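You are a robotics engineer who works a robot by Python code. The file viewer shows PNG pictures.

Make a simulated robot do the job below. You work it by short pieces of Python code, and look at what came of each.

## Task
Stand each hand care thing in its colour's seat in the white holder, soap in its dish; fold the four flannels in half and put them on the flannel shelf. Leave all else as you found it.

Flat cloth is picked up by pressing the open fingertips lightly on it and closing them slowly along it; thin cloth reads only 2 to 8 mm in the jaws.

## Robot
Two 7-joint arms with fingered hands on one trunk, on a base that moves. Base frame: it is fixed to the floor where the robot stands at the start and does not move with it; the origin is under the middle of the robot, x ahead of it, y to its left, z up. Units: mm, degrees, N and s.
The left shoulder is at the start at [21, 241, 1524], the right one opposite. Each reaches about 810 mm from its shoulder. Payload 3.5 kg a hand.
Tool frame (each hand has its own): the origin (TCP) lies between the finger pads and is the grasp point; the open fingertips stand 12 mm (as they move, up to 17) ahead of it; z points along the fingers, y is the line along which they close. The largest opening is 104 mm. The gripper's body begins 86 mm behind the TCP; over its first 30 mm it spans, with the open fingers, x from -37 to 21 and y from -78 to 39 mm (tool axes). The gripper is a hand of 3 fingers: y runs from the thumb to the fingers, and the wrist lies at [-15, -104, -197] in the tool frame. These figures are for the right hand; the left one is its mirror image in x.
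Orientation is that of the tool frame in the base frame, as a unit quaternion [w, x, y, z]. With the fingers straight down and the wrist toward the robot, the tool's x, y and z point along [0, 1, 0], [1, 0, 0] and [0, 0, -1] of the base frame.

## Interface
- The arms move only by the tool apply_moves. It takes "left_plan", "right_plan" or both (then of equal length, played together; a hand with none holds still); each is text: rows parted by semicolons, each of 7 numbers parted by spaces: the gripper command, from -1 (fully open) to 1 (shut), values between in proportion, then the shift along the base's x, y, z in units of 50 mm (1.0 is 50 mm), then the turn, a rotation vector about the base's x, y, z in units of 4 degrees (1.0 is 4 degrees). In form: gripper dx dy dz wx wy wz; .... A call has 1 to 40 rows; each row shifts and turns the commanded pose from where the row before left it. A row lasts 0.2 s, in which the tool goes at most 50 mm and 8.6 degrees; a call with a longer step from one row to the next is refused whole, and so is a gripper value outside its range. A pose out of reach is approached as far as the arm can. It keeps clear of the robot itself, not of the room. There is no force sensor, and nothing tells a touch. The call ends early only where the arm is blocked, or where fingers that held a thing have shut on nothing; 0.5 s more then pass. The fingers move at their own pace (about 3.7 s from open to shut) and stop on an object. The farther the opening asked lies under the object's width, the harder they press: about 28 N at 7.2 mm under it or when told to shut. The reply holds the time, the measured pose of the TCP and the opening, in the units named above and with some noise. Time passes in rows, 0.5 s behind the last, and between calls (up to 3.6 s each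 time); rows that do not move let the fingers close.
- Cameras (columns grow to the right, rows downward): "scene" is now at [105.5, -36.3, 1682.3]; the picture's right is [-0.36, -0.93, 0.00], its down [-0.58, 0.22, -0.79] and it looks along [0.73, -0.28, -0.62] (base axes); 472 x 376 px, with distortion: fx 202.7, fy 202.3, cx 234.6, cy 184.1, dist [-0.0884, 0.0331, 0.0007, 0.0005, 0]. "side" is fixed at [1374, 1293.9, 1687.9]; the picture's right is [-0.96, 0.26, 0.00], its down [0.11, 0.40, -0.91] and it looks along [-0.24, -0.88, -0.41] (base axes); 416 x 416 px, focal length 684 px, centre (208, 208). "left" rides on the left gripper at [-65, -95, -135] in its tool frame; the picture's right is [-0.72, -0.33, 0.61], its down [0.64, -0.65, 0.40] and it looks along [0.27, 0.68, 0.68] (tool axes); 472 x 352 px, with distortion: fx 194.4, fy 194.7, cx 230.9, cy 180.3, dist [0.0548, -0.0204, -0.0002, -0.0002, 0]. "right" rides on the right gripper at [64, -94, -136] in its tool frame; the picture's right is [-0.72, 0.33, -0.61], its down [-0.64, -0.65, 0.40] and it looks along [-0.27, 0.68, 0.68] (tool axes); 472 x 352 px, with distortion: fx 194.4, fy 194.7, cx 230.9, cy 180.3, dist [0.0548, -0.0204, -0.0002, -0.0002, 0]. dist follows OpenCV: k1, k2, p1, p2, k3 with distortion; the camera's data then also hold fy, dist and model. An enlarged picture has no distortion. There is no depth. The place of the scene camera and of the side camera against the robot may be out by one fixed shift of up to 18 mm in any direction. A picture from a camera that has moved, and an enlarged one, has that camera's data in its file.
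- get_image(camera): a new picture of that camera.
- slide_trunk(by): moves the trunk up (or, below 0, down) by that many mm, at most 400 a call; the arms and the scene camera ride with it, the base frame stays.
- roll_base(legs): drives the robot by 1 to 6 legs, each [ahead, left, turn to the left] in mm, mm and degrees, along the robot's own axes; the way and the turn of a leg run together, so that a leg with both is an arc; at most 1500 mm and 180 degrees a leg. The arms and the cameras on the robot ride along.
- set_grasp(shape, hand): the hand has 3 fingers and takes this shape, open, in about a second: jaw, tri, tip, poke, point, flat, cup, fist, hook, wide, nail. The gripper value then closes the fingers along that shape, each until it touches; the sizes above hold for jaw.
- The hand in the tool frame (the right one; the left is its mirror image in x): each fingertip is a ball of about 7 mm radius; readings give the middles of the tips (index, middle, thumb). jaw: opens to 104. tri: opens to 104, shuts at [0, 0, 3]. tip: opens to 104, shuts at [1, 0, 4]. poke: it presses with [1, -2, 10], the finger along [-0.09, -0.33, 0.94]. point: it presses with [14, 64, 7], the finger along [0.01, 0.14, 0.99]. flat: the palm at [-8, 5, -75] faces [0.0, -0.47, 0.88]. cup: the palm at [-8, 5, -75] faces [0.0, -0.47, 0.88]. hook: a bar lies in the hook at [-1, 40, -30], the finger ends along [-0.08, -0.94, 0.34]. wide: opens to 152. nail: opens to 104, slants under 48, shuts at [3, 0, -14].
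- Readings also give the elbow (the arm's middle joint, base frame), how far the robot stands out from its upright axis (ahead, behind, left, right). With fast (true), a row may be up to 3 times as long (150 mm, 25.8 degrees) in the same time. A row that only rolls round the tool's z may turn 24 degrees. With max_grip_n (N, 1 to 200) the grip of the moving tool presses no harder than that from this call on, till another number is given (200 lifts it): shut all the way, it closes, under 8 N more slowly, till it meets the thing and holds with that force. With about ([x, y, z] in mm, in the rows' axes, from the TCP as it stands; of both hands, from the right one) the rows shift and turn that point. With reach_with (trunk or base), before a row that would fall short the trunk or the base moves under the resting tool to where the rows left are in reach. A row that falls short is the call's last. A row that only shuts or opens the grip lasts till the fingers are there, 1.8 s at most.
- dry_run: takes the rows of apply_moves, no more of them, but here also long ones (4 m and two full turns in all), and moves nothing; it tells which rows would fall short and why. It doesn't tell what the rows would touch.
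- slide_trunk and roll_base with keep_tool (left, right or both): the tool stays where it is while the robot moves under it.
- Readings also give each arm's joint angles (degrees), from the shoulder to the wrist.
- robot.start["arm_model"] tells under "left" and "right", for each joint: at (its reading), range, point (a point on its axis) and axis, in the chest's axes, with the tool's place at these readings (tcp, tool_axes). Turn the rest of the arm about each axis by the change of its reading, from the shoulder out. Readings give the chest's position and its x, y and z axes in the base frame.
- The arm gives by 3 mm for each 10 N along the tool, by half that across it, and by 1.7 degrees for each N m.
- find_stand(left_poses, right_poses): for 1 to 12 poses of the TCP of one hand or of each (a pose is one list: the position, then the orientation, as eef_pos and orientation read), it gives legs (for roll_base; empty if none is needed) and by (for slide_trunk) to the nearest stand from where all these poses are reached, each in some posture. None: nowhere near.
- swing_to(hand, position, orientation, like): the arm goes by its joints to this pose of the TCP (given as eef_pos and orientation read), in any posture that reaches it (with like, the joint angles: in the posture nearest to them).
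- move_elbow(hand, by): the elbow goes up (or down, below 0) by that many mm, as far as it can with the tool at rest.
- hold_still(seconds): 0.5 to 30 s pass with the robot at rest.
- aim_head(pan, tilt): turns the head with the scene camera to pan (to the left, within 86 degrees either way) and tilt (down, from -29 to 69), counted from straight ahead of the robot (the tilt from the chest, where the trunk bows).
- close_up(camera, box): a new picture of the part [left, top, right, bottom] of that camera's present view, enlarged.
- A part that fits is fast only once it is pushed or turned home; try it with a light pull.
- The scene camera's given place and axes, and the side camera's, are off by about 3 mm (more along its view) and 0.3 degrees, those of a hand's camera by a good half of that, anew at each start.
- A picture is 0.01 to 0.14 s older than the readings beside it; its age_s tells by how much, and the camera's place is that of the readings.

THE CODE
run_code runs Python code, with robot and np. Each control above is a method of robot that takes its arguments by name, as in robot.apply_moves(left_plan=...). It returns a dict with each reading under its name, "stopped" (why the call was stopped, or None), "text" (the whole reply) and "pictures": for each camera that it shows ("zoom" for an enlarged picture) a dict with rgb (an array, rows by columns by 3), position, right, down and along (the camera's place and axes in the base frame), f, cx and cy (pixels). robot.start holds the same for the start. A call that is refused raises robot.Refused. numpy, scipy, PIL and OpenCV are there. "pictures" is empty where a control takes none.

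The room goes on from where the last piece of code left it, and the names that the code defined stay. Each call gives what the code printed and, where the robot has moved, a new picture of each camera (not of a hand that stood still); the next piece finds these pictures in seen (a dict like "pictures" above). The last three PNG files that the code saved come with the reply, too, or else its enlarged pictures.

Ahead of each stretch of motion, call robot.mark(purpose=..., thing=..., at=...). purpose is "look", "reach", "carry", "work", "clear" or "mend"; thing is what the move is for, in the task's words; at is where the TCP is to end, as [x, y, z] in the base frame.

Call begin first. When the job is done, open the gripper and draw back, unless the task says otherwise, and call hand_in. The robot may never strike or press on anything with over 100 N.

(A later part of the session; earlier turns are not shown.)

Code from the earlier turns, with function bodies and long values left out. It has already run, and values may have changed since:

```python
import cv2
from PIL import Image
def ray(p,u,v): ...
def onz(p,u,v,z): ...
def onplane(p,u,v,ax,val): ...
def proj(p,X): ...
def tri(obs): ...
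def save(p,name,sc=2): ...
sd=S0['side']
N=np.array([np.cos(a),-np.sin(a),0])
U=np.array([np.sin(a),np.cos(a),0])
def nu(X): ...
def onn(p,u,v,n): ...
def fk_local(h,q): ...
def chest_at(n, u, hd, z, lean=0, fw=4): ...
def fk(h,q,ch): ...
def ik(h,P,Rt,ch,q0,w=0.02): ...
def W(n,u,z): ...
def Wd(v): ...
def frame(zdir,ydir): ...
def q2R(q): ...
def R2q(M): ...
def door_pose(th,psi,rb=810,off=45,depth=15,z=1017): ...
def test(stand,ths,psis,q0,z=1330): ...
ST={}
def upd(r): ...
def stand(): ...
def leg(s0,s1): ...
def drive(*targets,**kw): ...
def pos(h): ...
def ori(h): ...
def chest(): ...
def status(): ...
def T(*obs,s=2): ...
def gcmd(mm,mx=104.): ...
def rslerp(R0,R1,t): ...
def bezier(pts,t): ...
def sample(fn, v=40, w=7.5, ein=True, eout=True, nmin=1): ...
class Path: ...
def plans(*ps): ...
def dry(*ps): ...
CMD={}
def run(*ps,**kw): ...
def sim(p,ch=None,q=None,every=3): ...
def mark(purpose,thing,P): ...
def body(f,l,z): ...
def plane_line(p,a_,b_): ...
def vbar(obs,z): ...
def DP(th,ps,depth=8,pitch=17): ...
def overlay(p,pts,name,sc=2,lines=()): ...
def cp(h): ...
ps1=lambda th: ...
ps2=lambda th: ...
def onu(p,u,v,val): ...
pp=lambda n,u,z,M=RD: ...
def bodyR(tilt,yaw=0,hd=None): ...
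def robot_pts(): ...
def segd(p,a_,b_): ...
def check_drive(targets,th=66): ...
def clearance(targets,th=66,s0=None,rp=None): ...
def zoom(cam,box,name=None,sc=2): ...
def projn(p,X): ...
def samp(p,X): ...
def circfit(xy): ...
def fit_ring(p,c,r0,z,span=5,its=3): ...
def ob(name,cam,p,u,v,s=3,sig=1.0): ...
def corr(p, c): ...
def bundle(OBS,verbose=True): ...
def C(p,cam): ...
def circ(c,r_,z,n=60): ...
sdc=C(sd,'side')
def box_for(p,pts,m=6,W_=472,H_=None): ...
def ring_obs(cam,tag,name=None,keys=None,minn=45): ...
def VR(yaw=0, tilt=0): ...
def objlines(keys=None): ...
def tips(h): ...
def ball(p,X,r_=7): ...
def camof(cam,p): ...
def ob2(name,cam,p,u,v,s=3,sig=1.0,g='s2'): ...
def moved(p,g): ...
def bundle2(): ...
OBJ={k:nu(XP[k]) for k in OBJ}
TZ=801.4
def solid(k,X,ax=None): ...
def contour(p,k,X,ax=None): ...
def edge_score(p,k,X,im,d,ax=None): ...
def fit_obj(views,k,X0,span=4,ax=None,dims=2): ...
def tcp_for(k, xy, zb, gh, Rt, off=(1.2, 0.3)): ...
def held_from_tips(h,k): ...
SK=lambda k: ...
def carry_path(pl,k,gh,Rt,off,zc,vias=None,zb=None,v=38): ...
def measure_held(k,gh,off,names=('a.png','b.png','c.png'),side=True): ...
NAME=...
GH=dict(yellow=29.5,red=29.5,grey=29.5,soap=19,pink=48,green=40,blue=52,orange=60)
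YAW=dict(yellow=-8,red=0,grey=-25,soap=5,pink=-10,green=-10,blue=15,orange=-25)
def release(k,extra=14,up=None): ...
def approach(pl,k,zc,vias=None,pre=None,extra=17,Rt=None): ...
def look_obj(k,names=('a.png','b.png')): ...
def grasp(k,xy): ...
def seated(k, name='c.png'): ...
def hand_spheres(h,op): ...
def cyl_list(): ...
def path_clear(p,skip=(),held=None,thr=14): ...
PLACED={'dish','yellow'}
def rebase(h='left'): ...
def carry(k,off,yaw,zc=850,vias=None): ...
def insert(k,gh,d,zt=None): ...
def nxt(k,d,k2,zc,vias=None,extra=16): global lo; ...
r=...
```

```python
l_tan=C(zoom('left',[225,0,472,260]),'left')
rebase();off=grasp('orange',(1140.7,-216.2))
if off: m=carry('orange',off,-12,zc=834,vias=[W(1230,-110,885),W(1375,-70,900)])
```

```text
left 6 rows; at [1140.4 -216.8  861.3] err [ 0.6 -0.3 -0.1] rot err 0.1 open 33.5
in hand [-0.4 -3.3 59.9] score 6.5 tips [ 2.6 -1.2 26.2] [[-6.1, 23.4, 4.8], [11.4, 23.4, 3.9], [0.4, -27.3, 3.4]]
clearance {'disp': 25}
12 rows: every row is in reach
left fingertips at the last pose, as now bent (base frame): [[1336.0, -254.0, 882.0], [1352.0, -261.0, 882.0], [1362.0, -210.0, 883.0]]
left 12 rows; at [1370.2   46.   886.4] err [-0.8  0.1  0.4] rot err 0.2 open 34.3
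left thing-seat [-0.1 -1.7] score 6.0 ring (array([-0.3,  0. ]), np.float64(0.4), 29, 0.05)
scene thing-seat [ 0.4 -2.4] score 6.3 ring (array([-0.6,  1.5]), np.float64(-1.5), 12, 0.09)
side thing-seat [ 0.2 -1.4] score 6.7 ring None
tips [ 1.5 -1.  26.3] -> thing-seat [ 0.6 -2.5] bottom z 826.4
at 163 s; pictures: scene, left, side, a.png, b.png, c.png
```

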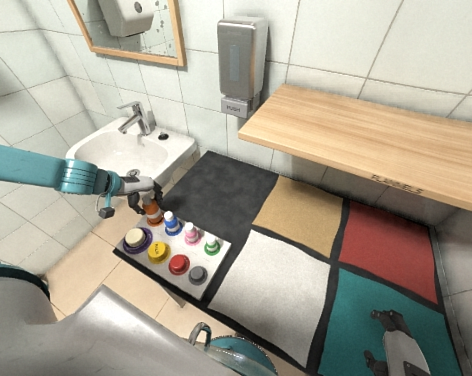

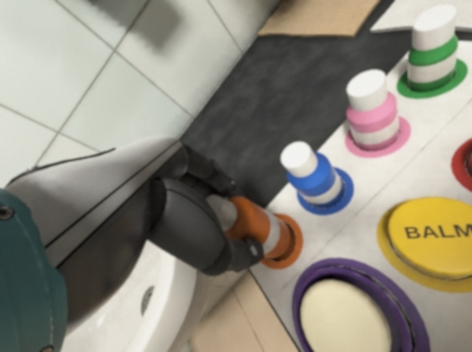

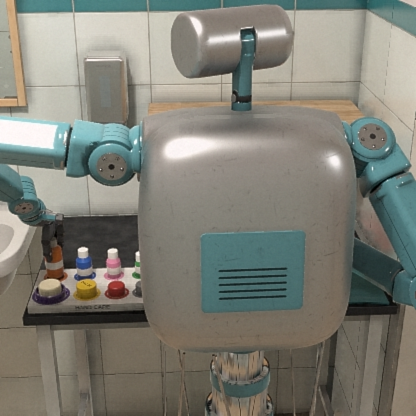

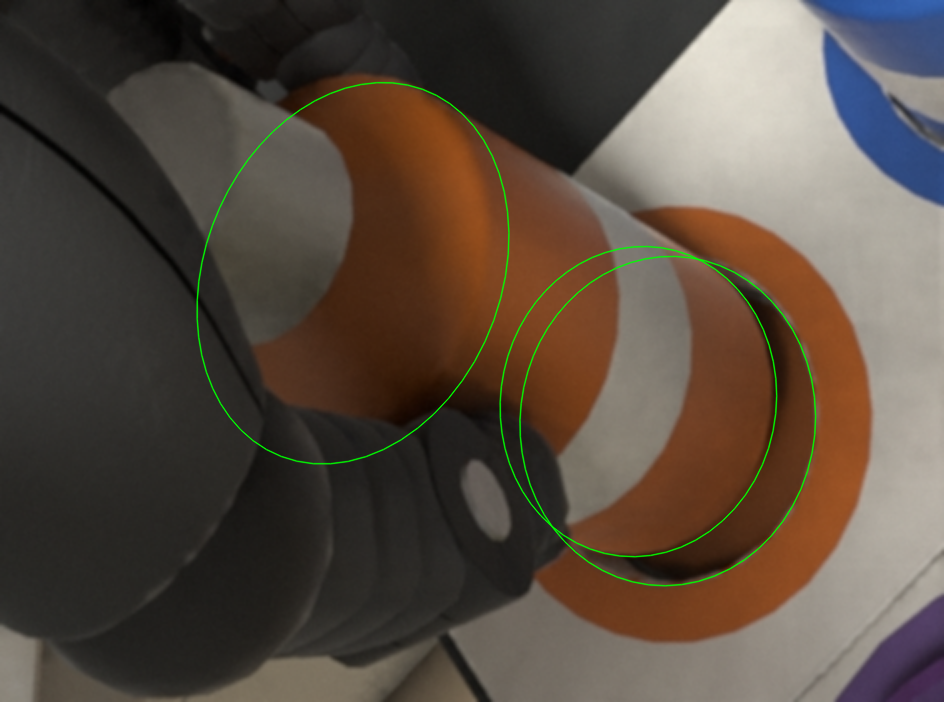

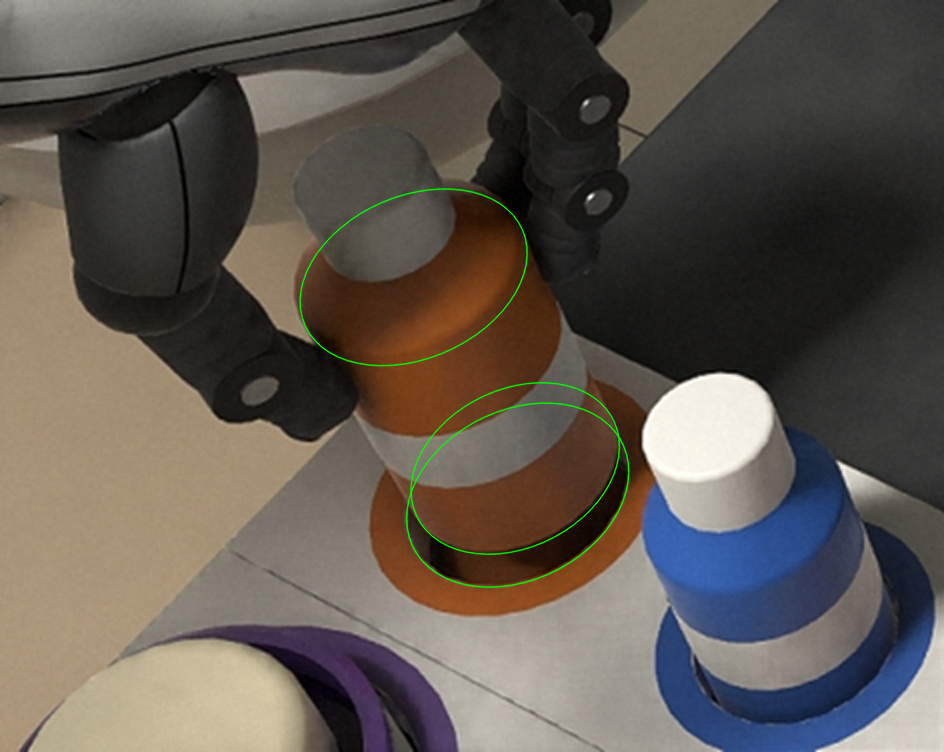

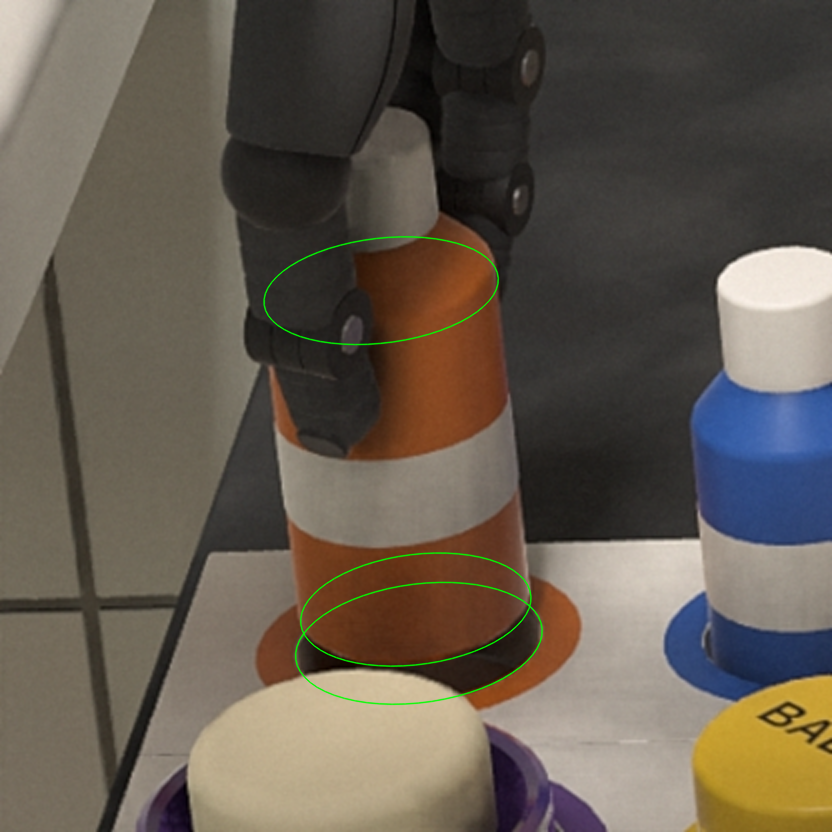

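```python
if insert('orange',GH['orange'],(0.2,-1.9)):
    PLACED.add('orange');pl_after=release('orange',extra=14)
s_fl=C(zoom('scene',[200,165,472,376],'b.png',3),'scene2')
status()
```

```text
left 5 rows; at [1370.5   47.8  865.8] err [ 0.5 -0.1  0.2] rot err 0.3 open 34.3
tip change 0.0
left 1 rows; at [1370.5   48.2  865.3] err [ 0.6  0.3 -0.3] rot err 0.2 open 55.1
t 165.6 stand [942.2 384.8 -89.8] chest [ 943.8  353.7 1244. ] lean 5.7 out [410.0, 240.0, 610.0, 420.0] trunk [-338.0, 416.0]
left [1370.5   48.2  865.3] z [  -0.    0. -100.] y [-21. -98.   0.] open 55.1 q [12.8, 98.5, -54.4, 119.5, 20.5, -15.4, 65.9] elbow [1486.4  322.8 1265. ]
right [744.1  90.1 870.2] z [ -0. -43. -90.] y [ -0. -90.  43.] open 57.7 q [-39.3, 24.0, -19.0, 141.2, -40.4, -41.5, 50.2] elbow [ 588.1  510.  1025. ]
at 166 s; pictures: scene, left, side, a.png, b.png
```

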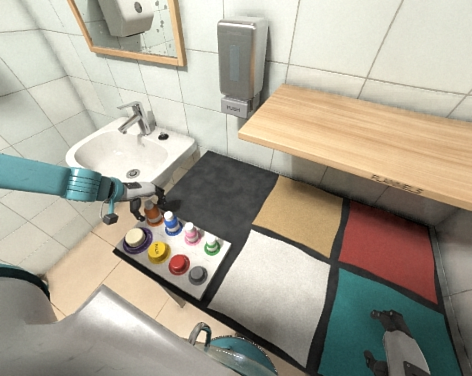

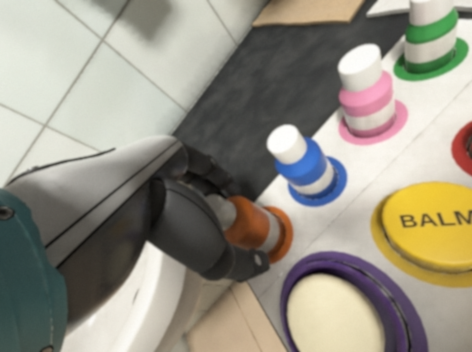

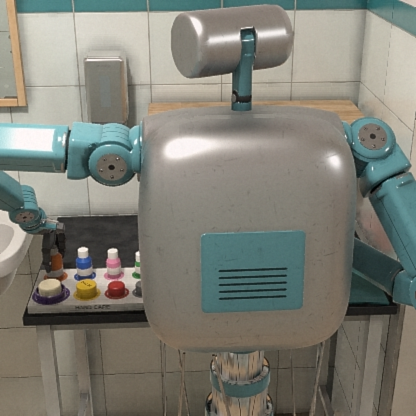

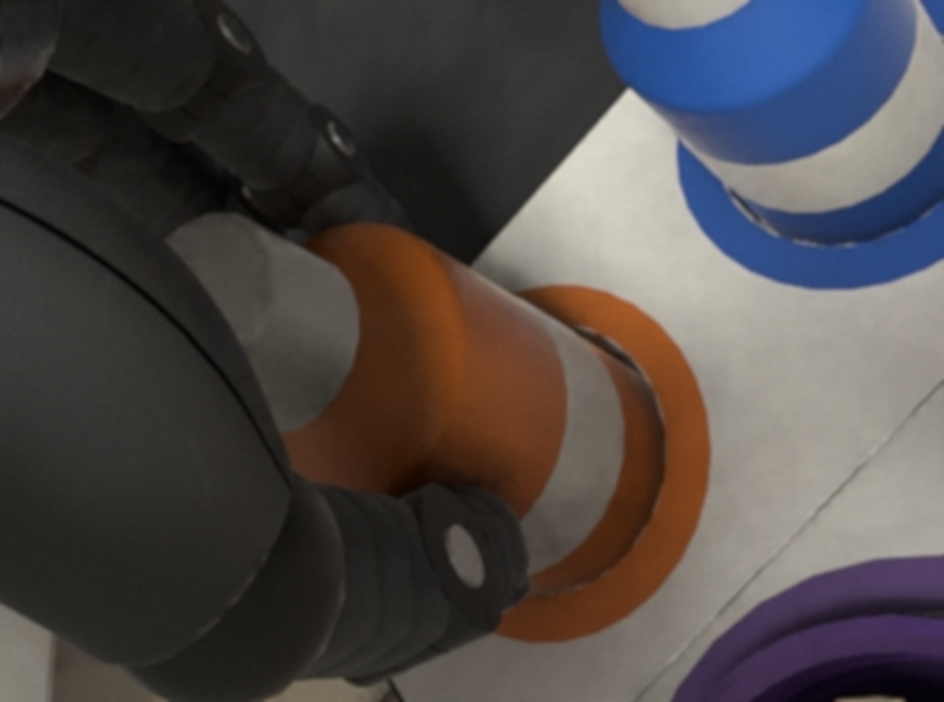

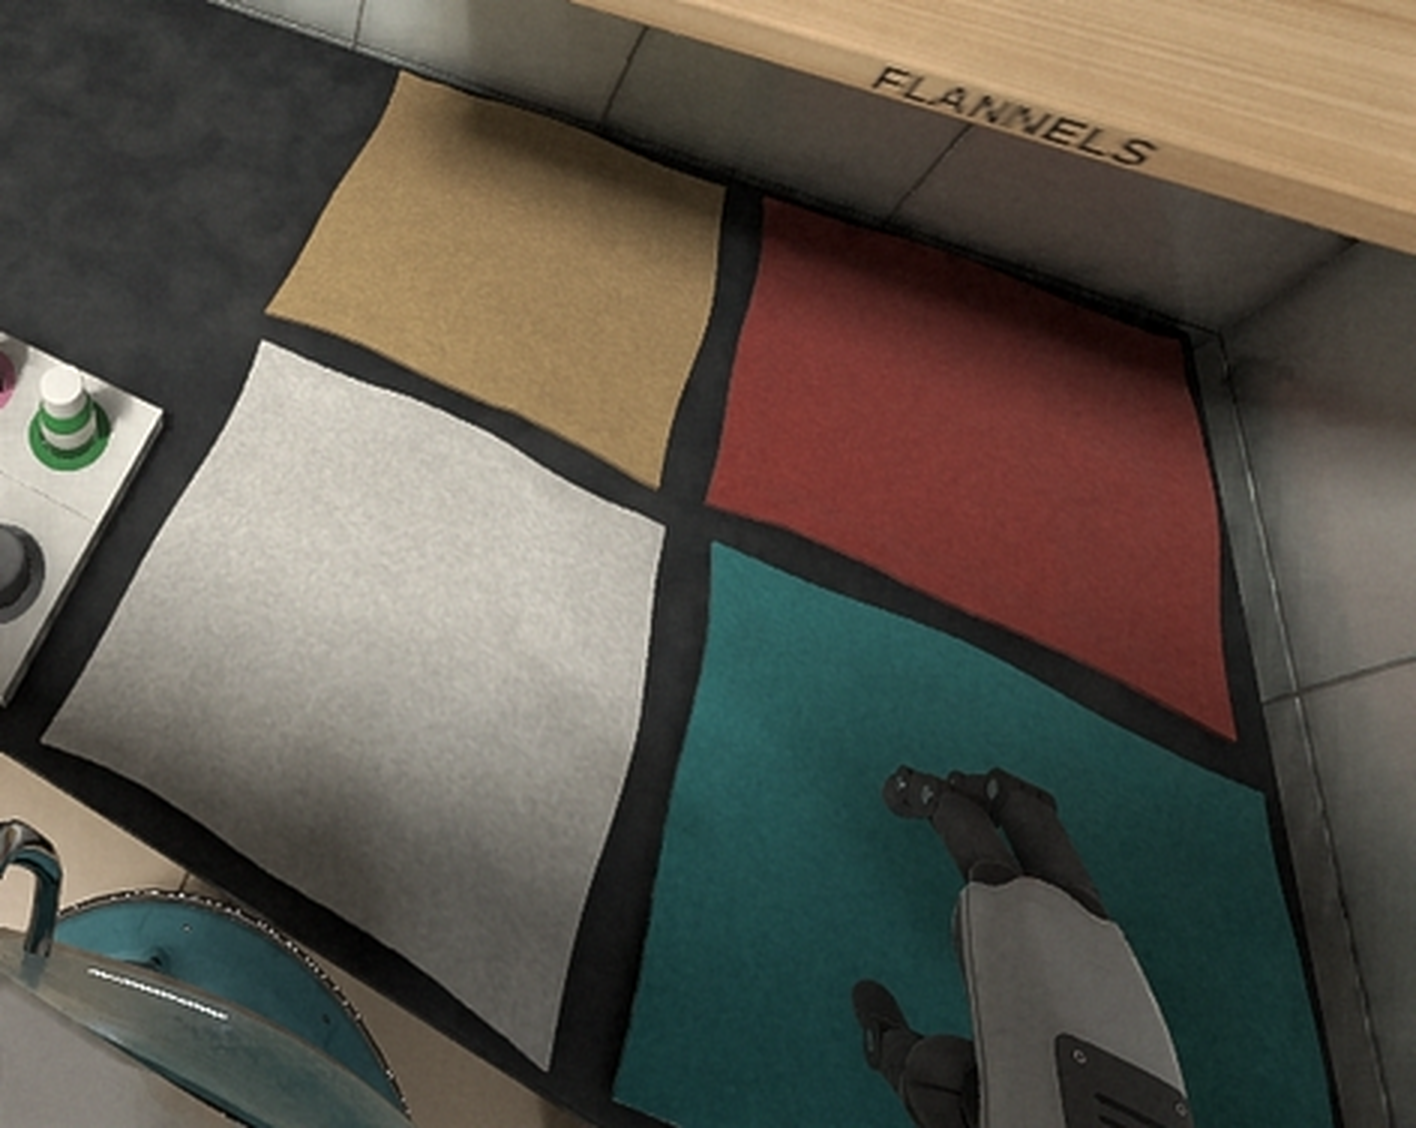

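```python
def topview(p,z,nr,ur,name=None,ppm=2,grid=50,pts=()):
    n=np.arange(nr[1],nr[0],-1/ppm);u=np.arange(ur[0],ur[1],1/ppm);nn,uu=np.meshgrid(n,u)
    X=nn.ravel()[:,None]*N+uu.ravel()[:,None]*U+[0,0,z];uv=(projn(p,X)-.5).astype(np.float32)
    im=cv2.remap(np.array(p['rgb']).astype(np.uint8),uv[:,0].reshape(nn.shape),uv[:,1].reshape(nn.shape),cv2.INTER_CUBIC);raw=im.copy()
    if name:
        for g in range(int(np.ceil(nr[0]/grid))*grid,int(nr[1]),grid):
            x=int((nr[1]-g)*ppm);cv2.putText(im,str(g),(x-14,12),0,.38,(255,255,0),1)
            for gu in range(int(np.ceil(ur[0]/grid))*grid,int(ur[1]),grid):
                y=int((gu-ur[0])*ppm);cv2.drawMarker(im,(x,y),(255,255,0),cv2.MARKER_CROSS,5,1)
        for gu in range(int(np.ceil(ur[0]/grid))*grid,int(ur[1]),grid): cv2.putText(im,str(gu),(0,int((gu-ur[0])*ppm)+4),0,.38,(255,255,0),1)
        for q in pts: cv2.drawMarker(im,(int((nr[1]-q[0])*ppm),int((q[1]-ur[0])*ppm)),(255,0,255),cv2.MARKER_TILTED_CROSS,9,1)
        Image.fromarray(im).save(name)
    return raw
CZ=TZ+4
topview(s_fl,CZ,(500,1160),(-380,230),'a.png')
FL={k:np.array([nu(onz(s_fl,u/3,v/3,CZ))[:2] for u,v in c]) for k,c in dict(white=[(41,742),(548,1072),(665,526),(261,340)],tan=[(265,313),(658,487),(725,187),(400,71)],red=[(706,501),(1236,740),(1181,338),(764,197)],teal=[(614,1099),(1340,1300),(1265,793),(712,541)]).items()}
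print(FL)
s_sh=C(zoom('scene',[230,60,472,240]),'scene2')
topview(s_sh,1148,(500,1160),(-400,0),'b.png')
topview(sdc if False else C(sd,'side'),1148,(500,1160),(-400,0),'c.png')
```

```text
{'white': array([[1092.7,  189.7],
       [ 843.5,  195.8],
       [ 834.7,  -56.2],
       [1084.5,  -62.2]]), 'tan': array([[1090. ,  -81.6],
       [ 841.8,  -77.4],
       [ 833.3, -327.2],
       [1081.3, -335.4]]), 'red': array([[ 816. ,  -81.3],
       [ 567.5,  -74.3],
       [ 556.9, -328.2],
       [ 807.2, -330.1]]), 'teal': array([[817.7, 191.7],
       [566.9, 125.5],
       [559.2, -54.1],
       [810.1, -59.4]])}
at 166 s; pictures: a.png, b.png, c.png
```

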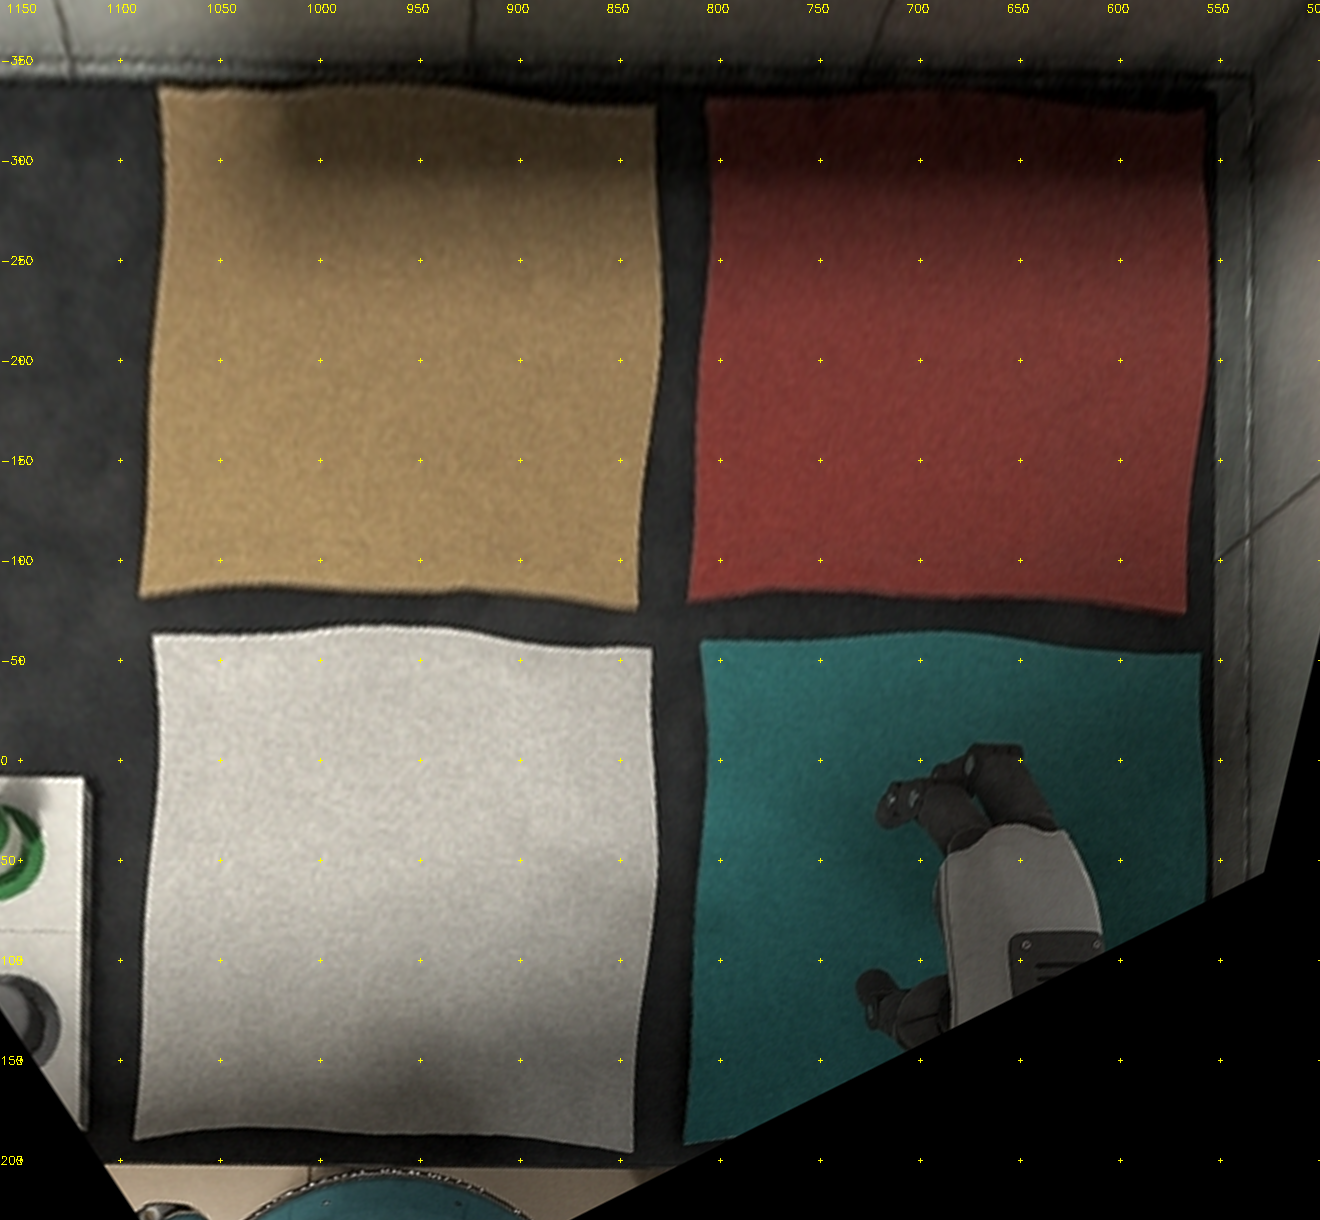

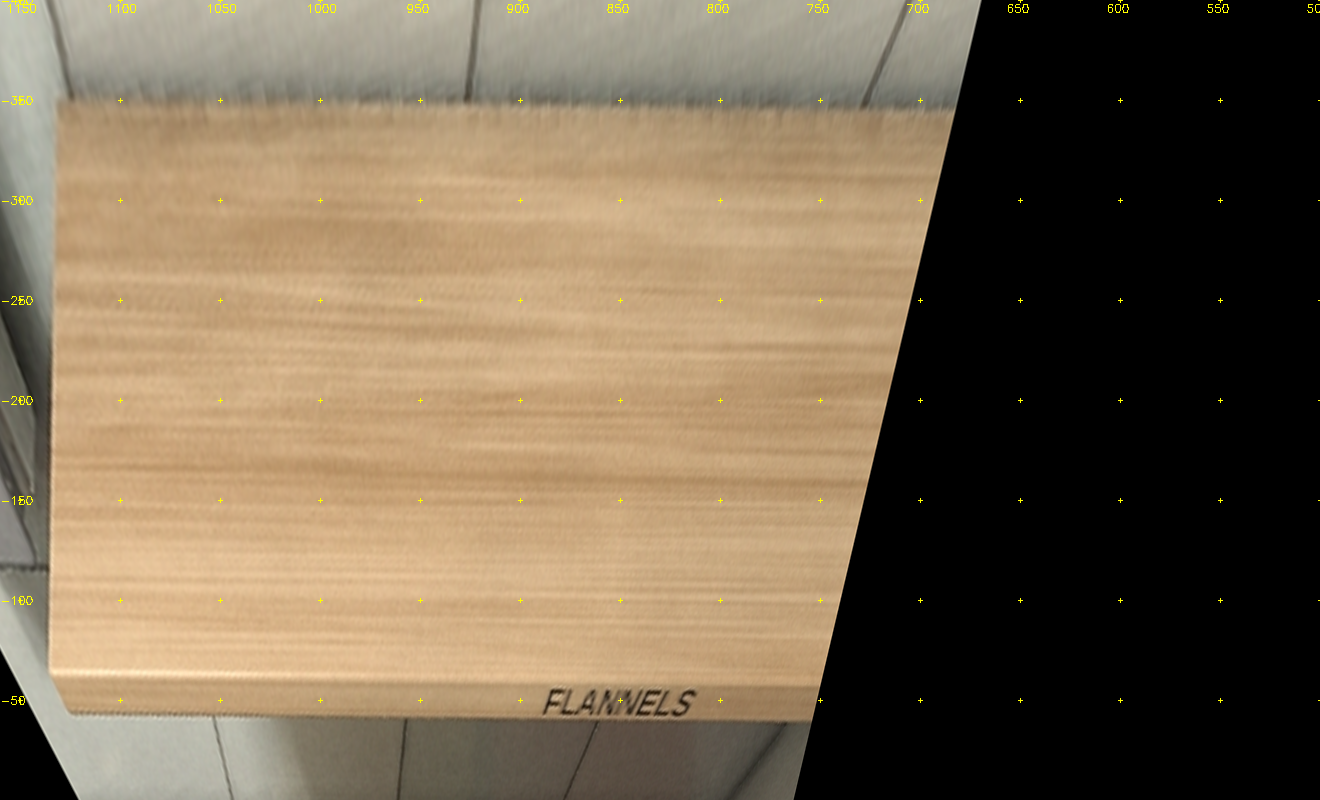

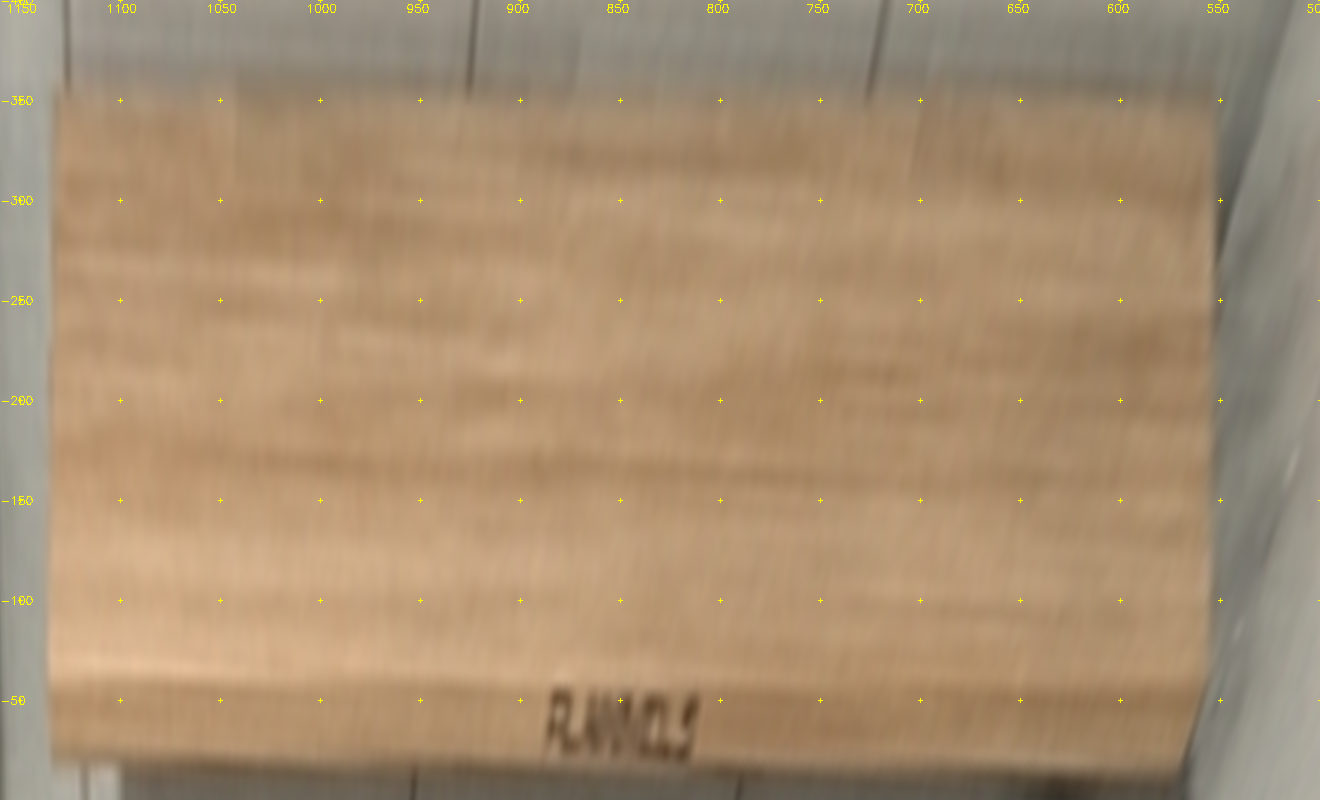

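```python
SZ=1148.0
FL['teal'][1]=[569,197]
def pinch_pts(k,inl=22,inr=22):
    c=FL[k];L_=(c[0]+c[3])/2;R_=(c[1]+c[2])/2;L_[0]-=3;R_[0]-=5;d=(R_-L_)/np.linalg.norm(R_-L_)
    return L_+d*inl,R_-d*inr
pL,pR=pinch_pts('white');print(pL,pR)
PZ=TZ+4+11.5
def two(fnc,pl,pr,half,n=None,**k):
    # fnc(t)->(centre nuz, tilt, g); hands keep their offsets from the centre
    def mk(h):
        def f(t):
            c,tl,g=fnc(t);o=half[h];return W(c[0]+o[0],c[1]+o[1],c[2]),VR(o[2],tl),g
        return f
    pl.fn(mk('left'),**k);pr.fn(mk('right'),**k)
def bz(pts,g=1): return lambda t:(lambda x:(x[:3],x[3],g))(bezier(pts,t))
c0=(pL+pR)/2;half={'left':(*(pL-c0),0),'right':(*(pR-c0),0)}
pl=cp('left').to(CMD['left'][0]+[0,0,62],v=22,eout=False).to(W(*pL,PZ+25),VR(0),g=gcmd(56),via=[W(1330,40,960),W(1080,60,950),W(*pL,900)],ein=False)
pr=Path('right').to(W(*pR,PZ+25),VR(0),g=gcmd(56),v=12,w=3)
path_clear(pl);ql=sim(pl);qr=sim(pr,every=5);dry(pl,pr)
pl2=Path('left',*pl.end);pr2=Path('right',*pr.end)
two(bz([(*c0,PZ+25,0),(*c0,1000,0),(975,20,1100,15),(997,10,1300,30),(997,-120,1300,35)]),pl2,pr2,half)
two(bz([(997,-120,1300,35),(997,-320,1285,35)]),pl2,pr2,half)
two(bz([(997,-320,1285,35),(997,-260,1240,35),(997,-225,1175,35)]),pl2,pr2,half)
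path_clear(pl2);sim(pl2,q=ql,every=2);sim(pr2,q=qr,every=2)
pa=Path('left',pl.P0,pl.R0,pl.g0);pa.L=pl.L+pl2.L;pb=Path('right',pr.P0,pr.R0,pr.g0);pb.L=pr.L+pr2.L;dry(pa,pb);
```

```text
[1063.6   64.3] [856.1  69.3]
clearance {'dish': 25, 'orange': 3, 'orangecap': 13, 'soap': 23}
0 [1370.    47.9  875.2] [ 13. 100. -54. 121.  22. -16.  66.] e 0 0 elb [1486.  324. 1274.] wr [1406.  147. 1073.]
3 [1370.    47.9  927.6] [ 11. 111. -49. 126.  29. -13.  66.] e 0 0 elb [1475.  326. 1329.] wr [1406.  147. 1125.]
6 [1255.1   49.   944.2] [  9.  93. -32. 141.  36. -47.  62.] e 10 2 elb [1487.  313. 1243.] wr [1295.  138. 1139.]
7 [1216.1   51.3  941.8] [  8.  73. -23. 141.  39. -66.  51.] e 21 4 elb [1470.  308. 1146.] wr [1259.  124. 1134.]
8 [1177.4   53.9  936.5] [  6.  44. -16. 141.  30. -89.  36.] e 27 4 elb [1390.  306. 1021.] wr [1214.  117. 1127.]
9 [1139.4   56.9  927.4] [   4.   21.  -17.  141.   10. -100.   23.] e 28 4 elb [1285.  315.  957.] wr [1162.  121. 1118.]
10 [1103.4   60.   912.5] [  0.  12. -24. 141.  -5. -99.  21.] e 19 2 elb [1235.  338.  943.] wr [1117.  140. 1103.]
12 [1064.3   64.2  857.5] [ -8.  10. -32. 136. -18. -87.  29.] e 0 0 elb [1224.  383.  945.] wr [1081.  168. 1055.]
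13 [1063.6   64.3  841.9] [ -9.  11. -32. 133. -19. -84.  30.] e 0 0 elb [1225.  389.  947.] wr [1079.  169. 1039.]
0 [749.8  89.  868.8] [-37.  24. -21. 141. -40. -44.  49.] e 1 0 elb [ 589.  503. 1019.] wr [ 735.  265. 1005.]
5 [801.9  79.3 855.6] [-23.  17. -31. 139. -30. -66.  36.] e 0 0 elb [631. 449. 972.] wr [ 787.  223. 1026.]
10 [852.  70. 843.] [-12.   5. -35. 132. -26. -82.  29.] e 0 0 elb [693. 399. 947.] wr [ 837.  178. 1038.]
11 [856.1  69.3 841.9] [-11.   4. -35. 131. -26. -83.  29.] e 0 0 elb [698. 395. 946.] wr [ 841.  174. 1039.]
14 rows: left hand would fall short: row 8, 9, 10, 11 (row 8: joint 4 at its end (1 is at the shoulder); short by 40.0 mm and 1.0 degrees; another posture of the arm reaches the last pose; with reach_with the robot looks for a place from which the rows are in reach)
left fingertips at the last pose, as now bent (base frame): [[1041.0, -187.0, 838.0], [1059.0, -191.0, 838.0], [1062.0, -119.0, 839.0]]
right fingertips at the last pose, as now bent (base frame): [[851.0, -144.0, 838.0], [834.0, -141.0, 838.0], [860.0, -69.0, 839.0]]
clearance {'shelf': 10, 'wall': 1}
0 [1063.7   64.   863.2] [ -8.  10. -32. 137. -19. -88.  29.] e 0 0 elb [1220.  381.  945.] wr [1079.  169. 1060.]
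1 [1064.4   61.8  901.7] [ -3.   7. -33. 141. -19. -97.  26.] e 4 0 elb [1206.  359.  941.] wr [1076.  165. 1096.]
2 [1065.9   57.9  940.2] [   5.    3.  -34.  141.  -21. -107.   23.] e 18 3 elb [1184.  317.  940.] wr [1064.  149. 1129.]
3 [1068.1   52.4  978.4] [   8.   -9.  -31.  141.  -29. -112.   10.] e 28 5 elb [1124.  296.  948.] wr [1055.  136. 1167.]
4 [1070.9   45.6 1016.3] [  11.  -20.  -28.  141.  -38. -112.   -2.] e 35 6 elb [1069.  284.  967.] wr [1050.  130. 1200.]
5 [1074.2   37.8 1054. ] [  16.  -20.  -30.  141.  -41. -112.   -2.] e 46 6 elb [1068.  263.  972.] wr [1044.  132. 1218.]
6 [1077.8   28.9 1091.5] [  21.  -20.  -31.  141.  -42. -112.   -2.] e 56 7 elb [1068.  239.  979.] wr [1042.  131. 1237.]
7 [1081.6   18.8 1128.6] [  26.  -20.  -30.  141.  -42. -112.   -3.] e 62 7 elb [1069.  212.  990.] wr [1045.  130. 1257.]
8 [1085.6    7.1 1165.2] [  33.  -20.  -27.  141.  -40. -112.   -4.] e 65 8 elb [1070.  185. 1005.] wr [1053.  127. 1279.]
9 [1089.6   -6.9 1201. ] [  39.  -20.  -23.  141.  -36. -112.   -5.] e 62 8 elb [1072.  159. 1023.] wr [1066.  125. 1301.]
10 [1093.4  -24.4 1235.3] [  45.  -20.  -19.  141.  -32. -112.   -7.] e 53 8 elb [1074.  135. 1043.] wr [1082.  124. 1323.]
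11 [1096.9  -47.3 1266.1] [  51.  -20.  -14.  141.  -28. -112.   -9.] e 37 8 elb [1076.  116. 1063.] wr [1098.  124. 1342.]
12 [1099.6  -77.8 1289.5] [  57.  -20.   -9.  137.  -24. -112.   -9.] e 21 6 elb [1079.   97. 1088.] wr [1109.  110. 1366.]
13 [1100.6 -107.1 1298.9] [  62.  -20.   -5.  130.  -23. -112.  -10.] e 10 3 elb [1080.   83. 1111.] wr [1113.   87. 1389.]
14 [1100.7 -122.5 1300. ] [  65.  -20.   -4.  127.  -22. -112.  -10.] e 3 1 elb [1081.   78. 1120.] wr [1115.   75. 1398.]
16 [1100.7 -176.4 1296. ] [  66.  -19.   -1.  116.  -19. -103.   -8.] e 0 0 elb [1088.   74. 1124.] wr [1116.   22. 1398.]
18 [1100.7 -246.  1290.7] [ 69. -17.   2. 100. -16. -90.  -5.] e 0 0 elb [1098.   65. 1137.] wr [1116.  -47. 1393.]
20 [1100.7 -308.6 1286. ] [ 74. -15.   5.  83. -15. -78.  -3.] e 0 0 elb [1111.   53. 1160.] wr [1116. -110. 1388.]
22 [1100.7 -305.7 1271.6] [ 71. -15.   4.  85. -15. -78.  -3.] e 0 0 elb [1109.   58. 1147.] wr [1116. -107. 1373.]
24 [1100.7 -252.5 1214.6] [ 56. -17.   1. 104. -15. -82.  -5.] e 0 0 elb [1099.   94. 1080.] wr [1116.  -54. 1316.]
26 [1100.7 -227.5 1175. ] [ 47. -17.  -1. 112. -15. -80.  -6.] e 0 0 elb [1096.  124. 1043.] wr [1116.  -29. 1277.]
0 [856.2  68.9 863.2] [-10.   3. -35. 135. -26. -88.  27.] e 0 0 elb [705. 389. 944.] wr [ 841.  174. 1060.]
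2 [858.5  62.8 940.2] [  -1.   -5.  -38.  141.  -31. -103.   19.] e 8 1 elb [748. 345. 943.] wr [ 853.  167. 1131.]
3 [860.7  57.3 978.4] [   6.  -10.  -40.  141.  -36. -111.   15.] e 16 3 elb [775. 310. 949.] wr [ 866.  159. 1166.]
4 [ 863.5   50.6 1016.3] [   8.  -20.  -39.  141.  -44. -112.    5.] e 20 4 elb [824. 298. 966.] wr [ 874.  156. 1202.]
5 [ 866.7   42.7 1054. ] [  12.  -20.  -42.  141.  -47. -112.    6.] e 28 4 elb [825. 279. 970.] wr [ 883.  162. 1217.]
6 [ 870.3   33.9 1091.5] [  17.  -20.  -44.  141.  -48. -112.    7.] e 35 5 elb [826. 257. 975.] wr [ 888.  166. 1232.]
7 [ 874.2   23.8 1128.6] [  23.  -20.  -45.  141.  -48. -112.    7.] e 41 6 elb [826. 232. 984.] wr [ 889.  167. 1249.]
8 [ 878.2   12.1 1165.2] [  29.  -20.  -43.  141.  -46. -112.    7.] e 43 8 elb [826. 205. 996.] wr [ 886.  165. 1266.]
9 [ 882.1   -1.9 1201. ] [  35.  -20.  -41.  141.  -43. -112.    7.] e 42 9 elb [ 825.  178. 1012.] wr [ 879.  162. 1286.]
10 [ 886.   -19.5 1235.3] [  41.  -20.  -37.  141.  -38. -112.    6.] e 35 10 elb [ 824.  153. 1030.] wr [ 869.  158. 1306.]
11 [ 889.5  -42.4 1266.1] [  49.  -20.  -33.  137.  -34. -112.    7.] e 30 9 elb [ 823.  124. 1057.] wr [ 868.  141. 1333.]
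12 [ 892.1  -72.8 1289.5] [  58.  -20.  -28.  129.  -29. -112.    9.] e 22 7 elb [ 821.   98. 1090.] wr [ 872.  114. 1364.]
13 [ 893.2 -102.1 1298.9] [  63.  -20.  -25.  123.  -27. -112.   10.] e 10 3 elb [ 820.   84. 1113.] wr [ 875.   91. 1387.]
14 [ 893.3 -117.5 1300. ] [  65.  -20.  -23.  119.  -26. -112.   10.] e 4 1 elb [ 819.   79. 1123.] wr [ 877.   80. 1396.]
16 [ 893.3 -171.4 1296. ] [  67.  -19.  -19.  109.  -22. -104.   11.] e 0 0 elb [ 812.   73. 1130.] wr [ 878.   27. 1398.]
18 [ 893.3 -241.  1290.7] [ 70. -17. -16.  93. -19. -91.  14.] e 0 0 elb [ 803.   63. 1144.] wr [ 878.  -42. 1392.]
20 [ 893.3 -303.6 1286. ] [ 76. -16. -13.  76. -17. -78.  16.] e 0 0 elb [ 795.   52. 1172.] wr [ 878. -105. 1388.]
22 [ 893.3 -300.7 1271.6] [ 73. -16. -13.  78. -17. -78.  16.] e 0 0 elb [ 795.   56. 1158.] wr [ 878. -102. 1373.]
24 [ 893.3 -247.5 1214.6] [ 58. -15. -19.  98. -20. -83.  16.] e 0 0 elb [ 793.   88. 1087.] wr [ 878.  -49. 1316.]
26 [ 893.3 -222.5 1175. ] [ 49. -14. -22. 105. -22. -83.  17.] e 0 0 elb [ 788.  113. 1050.] wr [ 878.  -24. 1277.]
(>40 rows: thinning)
21 rows: left hand would fall short: row 4, 5, 6, 7, 8, 9, 10, 11, 12, 13, 14, 15, 16 (row 4: joint 4 at its end (1 is at the shoulder); short by 39.0 mm and 1.0 degrees; another posture of the arm reaches the last pose; with reach_with the robot looks for a place from which the rows are in reach)
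right hand would fall short: row 9, 10, 11, 12, 13, 14, 15, 16, 17, 18, 19, 20 (row 9: joint 4 at its end (1 is at the shoulder); short by 30.0 mm and 1.0 degrees; another posture of the arm reaches the last pose; with reach_with the robot looks for a place from which the rows are in reach)
left fingertips at the last pose, as now bent (base frame): [[1018.0, -477.0, 1192.0], [1037.0, -480.0, 1192.0], [1037.0, -421.0, 1152.0]]
right fingertips at the last pose, as now bent (base frame): [[829.0, -433.0, 1193.0], [812.0, -430.0, 1193.0], [835.0, -371.0, 1151.0]]
at 166 s; pictures: scene, side
```

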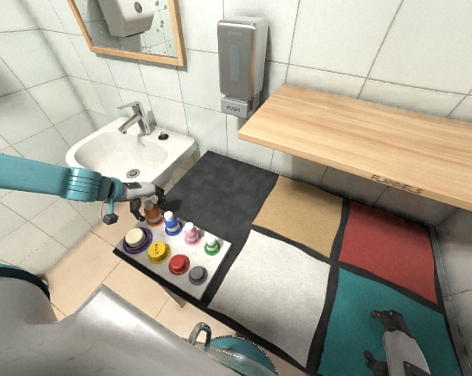

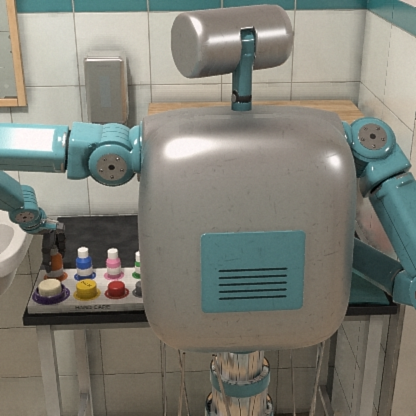

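```python
def chest_z(z,n=None,u=None,hd=None):
    s=stand();lean=np.interp(z,[1164,1244,1324,1420,1524],[9,5.7,3,.8,.2]);fw=np.interp(z,[1164,1244,1324,1420,1524],[50,32,19,7,4])
    return chest_at(s[0] if n is None else n,s[1] if u is None else u,s[2] if hd is None else hd,z,lean,fw)
pl=cp('left').to(CMD['left'][0]+[0,0,60],v=22,eout=False).to(W(*pL,PZ+22),VR(0),g=gcmd(56),via=[W(1360,-60,945),W(1150,-130,900),W(1040,-40,860),W(*pL,870)],ein=False,rt=(0,.5))
pr=Path('right').to(W(*pR,PZ+22),VR(0),g=gcmd(56),v=9,w=2)
path_clear(pl);ql=sim(pl);qr=sim(pr,every=5);dry(pl,pr)
for zt in(1564,):
    ch=chest_z(zt);print('trunk',zt)
    pl2=Path('left',W(*pL,870+zt-1244),VR(0),1);pr2=Path('right',W(*pR,870+zt-1244),VR(0),1)
    two(bz([(*c0,870+zt-1244,0),(975,10,1260,10),(997,-20,1310,25),(997,-200,1300,40),(997,-320,1280,42)]),pl2,pr2,half)
    two(bz([(997,-320,1280,42),(997,-260,1240,40),(997,-225,1175,35)]),pl2,pr2,half)
    path_clear(pl2);sim(pl2,ch,q=ql,every=2);sim(pr2,ch,q=qr,every=2)
```

```text
clearance {'dish': 25, 'orange': 3, 'orangecap': 11, 'soap': 23}
0 [1370.    47.9  874.9] [ 13. 100. -54. 121.  22. -16.  66.] e 0 0 elb [1486.  324. 1274.] wr [1406.  147. 1072.]
3 [1370.    47.9  925.6] [ 11. 110. -49. 126.  29. -13.  66.] e 0 0 elb [1475.  326. 1327.] wr [1406.  147. 1123.]
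6 [1297.3  -39.5  923.8] [ 16.  75. -27. 122.  46. -54.  39.] e 0 0 elb [1473.  297. 1159.] wr [1325.   62. 1121.]
9 [1183.9  -59.9  900.4] [ 28.  49. -39. 123.  26. -77.  48.] e 0 0 elb [1401.  237. 1054.] wr [1203.   44. 1098.]
12 [1084.3   -8.2  871.2] [ 25.  34. -51. 128.   6. -90.  58.] e 0 0 elb [1334.  232.  999.] wr [1099.   96. 1068.]
15 [1063.6   64.3  838.9] [ 15.  34. -59. 133.  -8. -91.  64.] e 0 0 elb [1332.  277.  984.] wr [1079.  169. 1036.]
0 [748.6  89.2 868.9] [-38.  24. -20. 141. -40. -43.  50.] e 1 0 elb [ 589.  505. 1021.] wr [ 734.  266. 1004.]
5 [789.3  81.7 857.6] [-26.  19. -29. 140. -31. -61.  39.] e 0 0 elb [616. 462. 982.] wr [ 774.  234. 1021.]
10 [830.1  74.1 846.2] [-16.  10. -33. 136. -27. -75.  32.] e 0 0 elb [665. 422. 955.] wr [ 815.  198. 1032.]
14 [856.1  69.3 838.9] [-11.   4. -35. 131. -26. -83.  29.] e 0 0 elb [697. 396. 946.] wr [ 841.  174. 1036.]
16 rows: every row is in reach
left fingertips at the last pose, as now bent (base frame): [[1041.0, -187.0, 834.0], [1059.0, -191.0, 834.0], [1062.0, -119.0, 835.0]]
right fingertips at the last pose, as now bent (base frame): [[851.0, -144.0, 835.0], [835.0, -140.0, 835.0], [861.0, -69.0, 836.0]]
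trunk 1564
clearance {'shelf': 10, 'wall': 8}
0 [1067.4   50.8 1206.7] [ 18.  34. -56. 135.  -1. -96.  62.] e 0 0 elb [1330.  266. 1317.] wr [1083.  164. 1399.]
2 [1082.8   -5.4 1259.7] [ 23.  36. -53. 136.  -4. -91.  60.] e 0 0 elb [1342.  246. 1333.] wr [1098.  144. 1426.]
4 [1093.4  -78.5 1286.7] [ 27.  36. -51. 128.  -8. -79.  61.] e 0 0 elb [1345.  229. 1345.] wr [1109.  100. 1421.]
6 [1098.4 -157.1 1293.9] [ 32.  33. -51. 113. -13. -65.  62.] e 0 0 elb [1331.  207. 1350.] wr [1114.   38. 1402.]
8 [1100.4 -236.1 1290.8] [ 38.  27. -50.  94. -18. -51.  66.] e 0 0 elb [1301.  177. 1355.] wr [1115.  -31. 1379.]
10 [1100.7 -306.9 1282.5] [ 45.  19. -50.  71. -24. -37.  70.] e 0 0 elb [1260.  142. 1369.] wr [1116.  -98. 1360.]
12 [1100.7 -305.5 1267.8] [ 44.  18. -49.  69. -27. -36.  72.] e 0 0 elb [1256.  145. 1365.] wr [1116.  -97. 1347.]
14 [1100.7 -252.1 1213.6] [ 35.  21. -50.  77. -29. -40.  74.] e 0 0 elb [1272.  182. 1337.] wr [1116.  -49. 1305.]
16 [1100.7 -227.5 1175. ] [ 31.  21. -50.  77. -31. -39.  76.] e 0 0 elb [1273.  198. 1325.] wr [1116.  -29. 1277.]
0 [ 860.    55.8 1206.7] [ -7.   1. -34. 132. -24. -90.  26.] e 0 0 elb [ 713.  374. 1262.] wr [ 845.  169. 1399.]
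2 [ 875.3   -0.4 1259.7] [  1.  -2. -36. 130. -28. -87.  26.] e 0 0 elb [ 727.  334. 1263.] wr [ 860.  149. 1426.]
4 [ 886.   -73.6 1286.7] [  9.  -2. -35. 121. -30. -75.  29.] e 0 0 elb [ 729.  293. 1270.] wr [ 871.  105. 1421.]
6 [ 891.  -152.1 1293.9] [ 17.  -2. -32. 106. -31. -61.  35.] e 0 0 elb [ 731.  251. 1283.] wr [ 876.   43. 1402.]
8 [ 892.9 -231.1 1290.8] [ 26.  -4. -29.  86. -35. -47.  42.] e 0 0 elb [ 739.  205. 1306.] wr [ 878.  -26. 1379.]
10 [ 893.3 -301.9 1282.5] [ 38.  -8. -26.  62. -43. -34.  54.] e 0 0 elb [ 755.  158. 1344.] wr [ 878.  -93. 1360.]
12 [ 893.3 -300.5 1267.8] [ 37.  -8. -26.  60. -46. -32.  57.] e 0 0 elb [ 756.  160. 1343.] wr [ 878.  -92. 1347.]
14 [ 893.3 -247.1 1213.6] [ 27.  -6. -28.  69. -47. -35.  56.] e 0 0 elb [ 748.  204. 1308.] wr [ 878.  -44. 1305.]
16 [ 893.3 -222.5 1175. ] [ 23.  -6. -28.  69. -48. -34.  58.] e 0 0 elb [ 747.  222. 1298.] wr [ 878.  -24. 1277.]
at 166 s; pictures: scene, side
```

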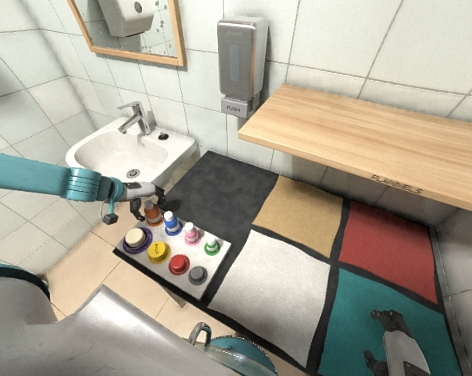

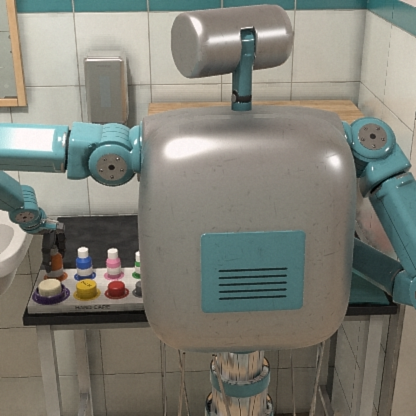

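```python
OP=46
rebase('left')
pl=cp('left').to(CMD['left'][0]+[0,0,60],v=22,eout=False).to(W(*pL,PZ+14),VR(0),g=gcmd(OP),via=[W(1360,-60,945),W(1150,-130,900),W(1040,-40,860),W(*pL,865)],ein=False,rt=(0,.5),gt=(.4,.6))
pr=Path('right').to(W(*pR,PZ+14),VR(0),g=gcmd(OP),v=9,w=2)
c=path_clear(pl);r=dry(pl,pr)
if c>2 and r['text'].startswith('every'):
    mark("reach","white flannel",pl.end[0]);run(pl,pr)
    seated('orange')
    mark("look","white flannel",pl.end[0]);upd(robot.aim_head(pan=-2,tilt=43));status()
    print(ST['left_fingertips'],ST['right_fingertips'])
    def tv(z,nr,ur,name,ppm=2,pts=(),zm=0):
        p=C(robot.get_image(camera='scene')['pictures']['scene'],'scene')
        b=box_for(p,np.array([W(n_,u_,z_) for n_ in nr for u_ in ur for z_ in(z,z+zm)]),2);zz=C(zoom('scene',b),'scene')
        topview(zz,z,nr,ur,name,ppm,pts=pts);return zz
    tv(CZ,(790,1140),(-100,220),'a.png',3,[pL,pR]);
```

```text
clearance {'dish': 24, 'orange': 4, 'orangecap': 11, 'soap': 23}
17 rows: left hand would fall short: row 12, 13, 14, 15, 16, 17 (row 12: joint 1, 2 at its end (1 is at the shoulder); short by 10.0 mm and 0.0 degrees; another posture of the arm reaches the last pose; with reach_with the robot looks for a place from which the rows are in reach)
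left fingertips at the last pose, as now bent (base frame): [[1040.0, -187.0, 827.0], [1059.0, -191.0, 827.0], [1061.0, -119.0, 828.0]]
right fingertips at the last pose, as now bent (base frame): [[851.0, -144.0, 826.0], [835.0, -140.0, 826.0], [861.0, -69.0, 827.0]]
at 166 s; pictures: scene, side
```

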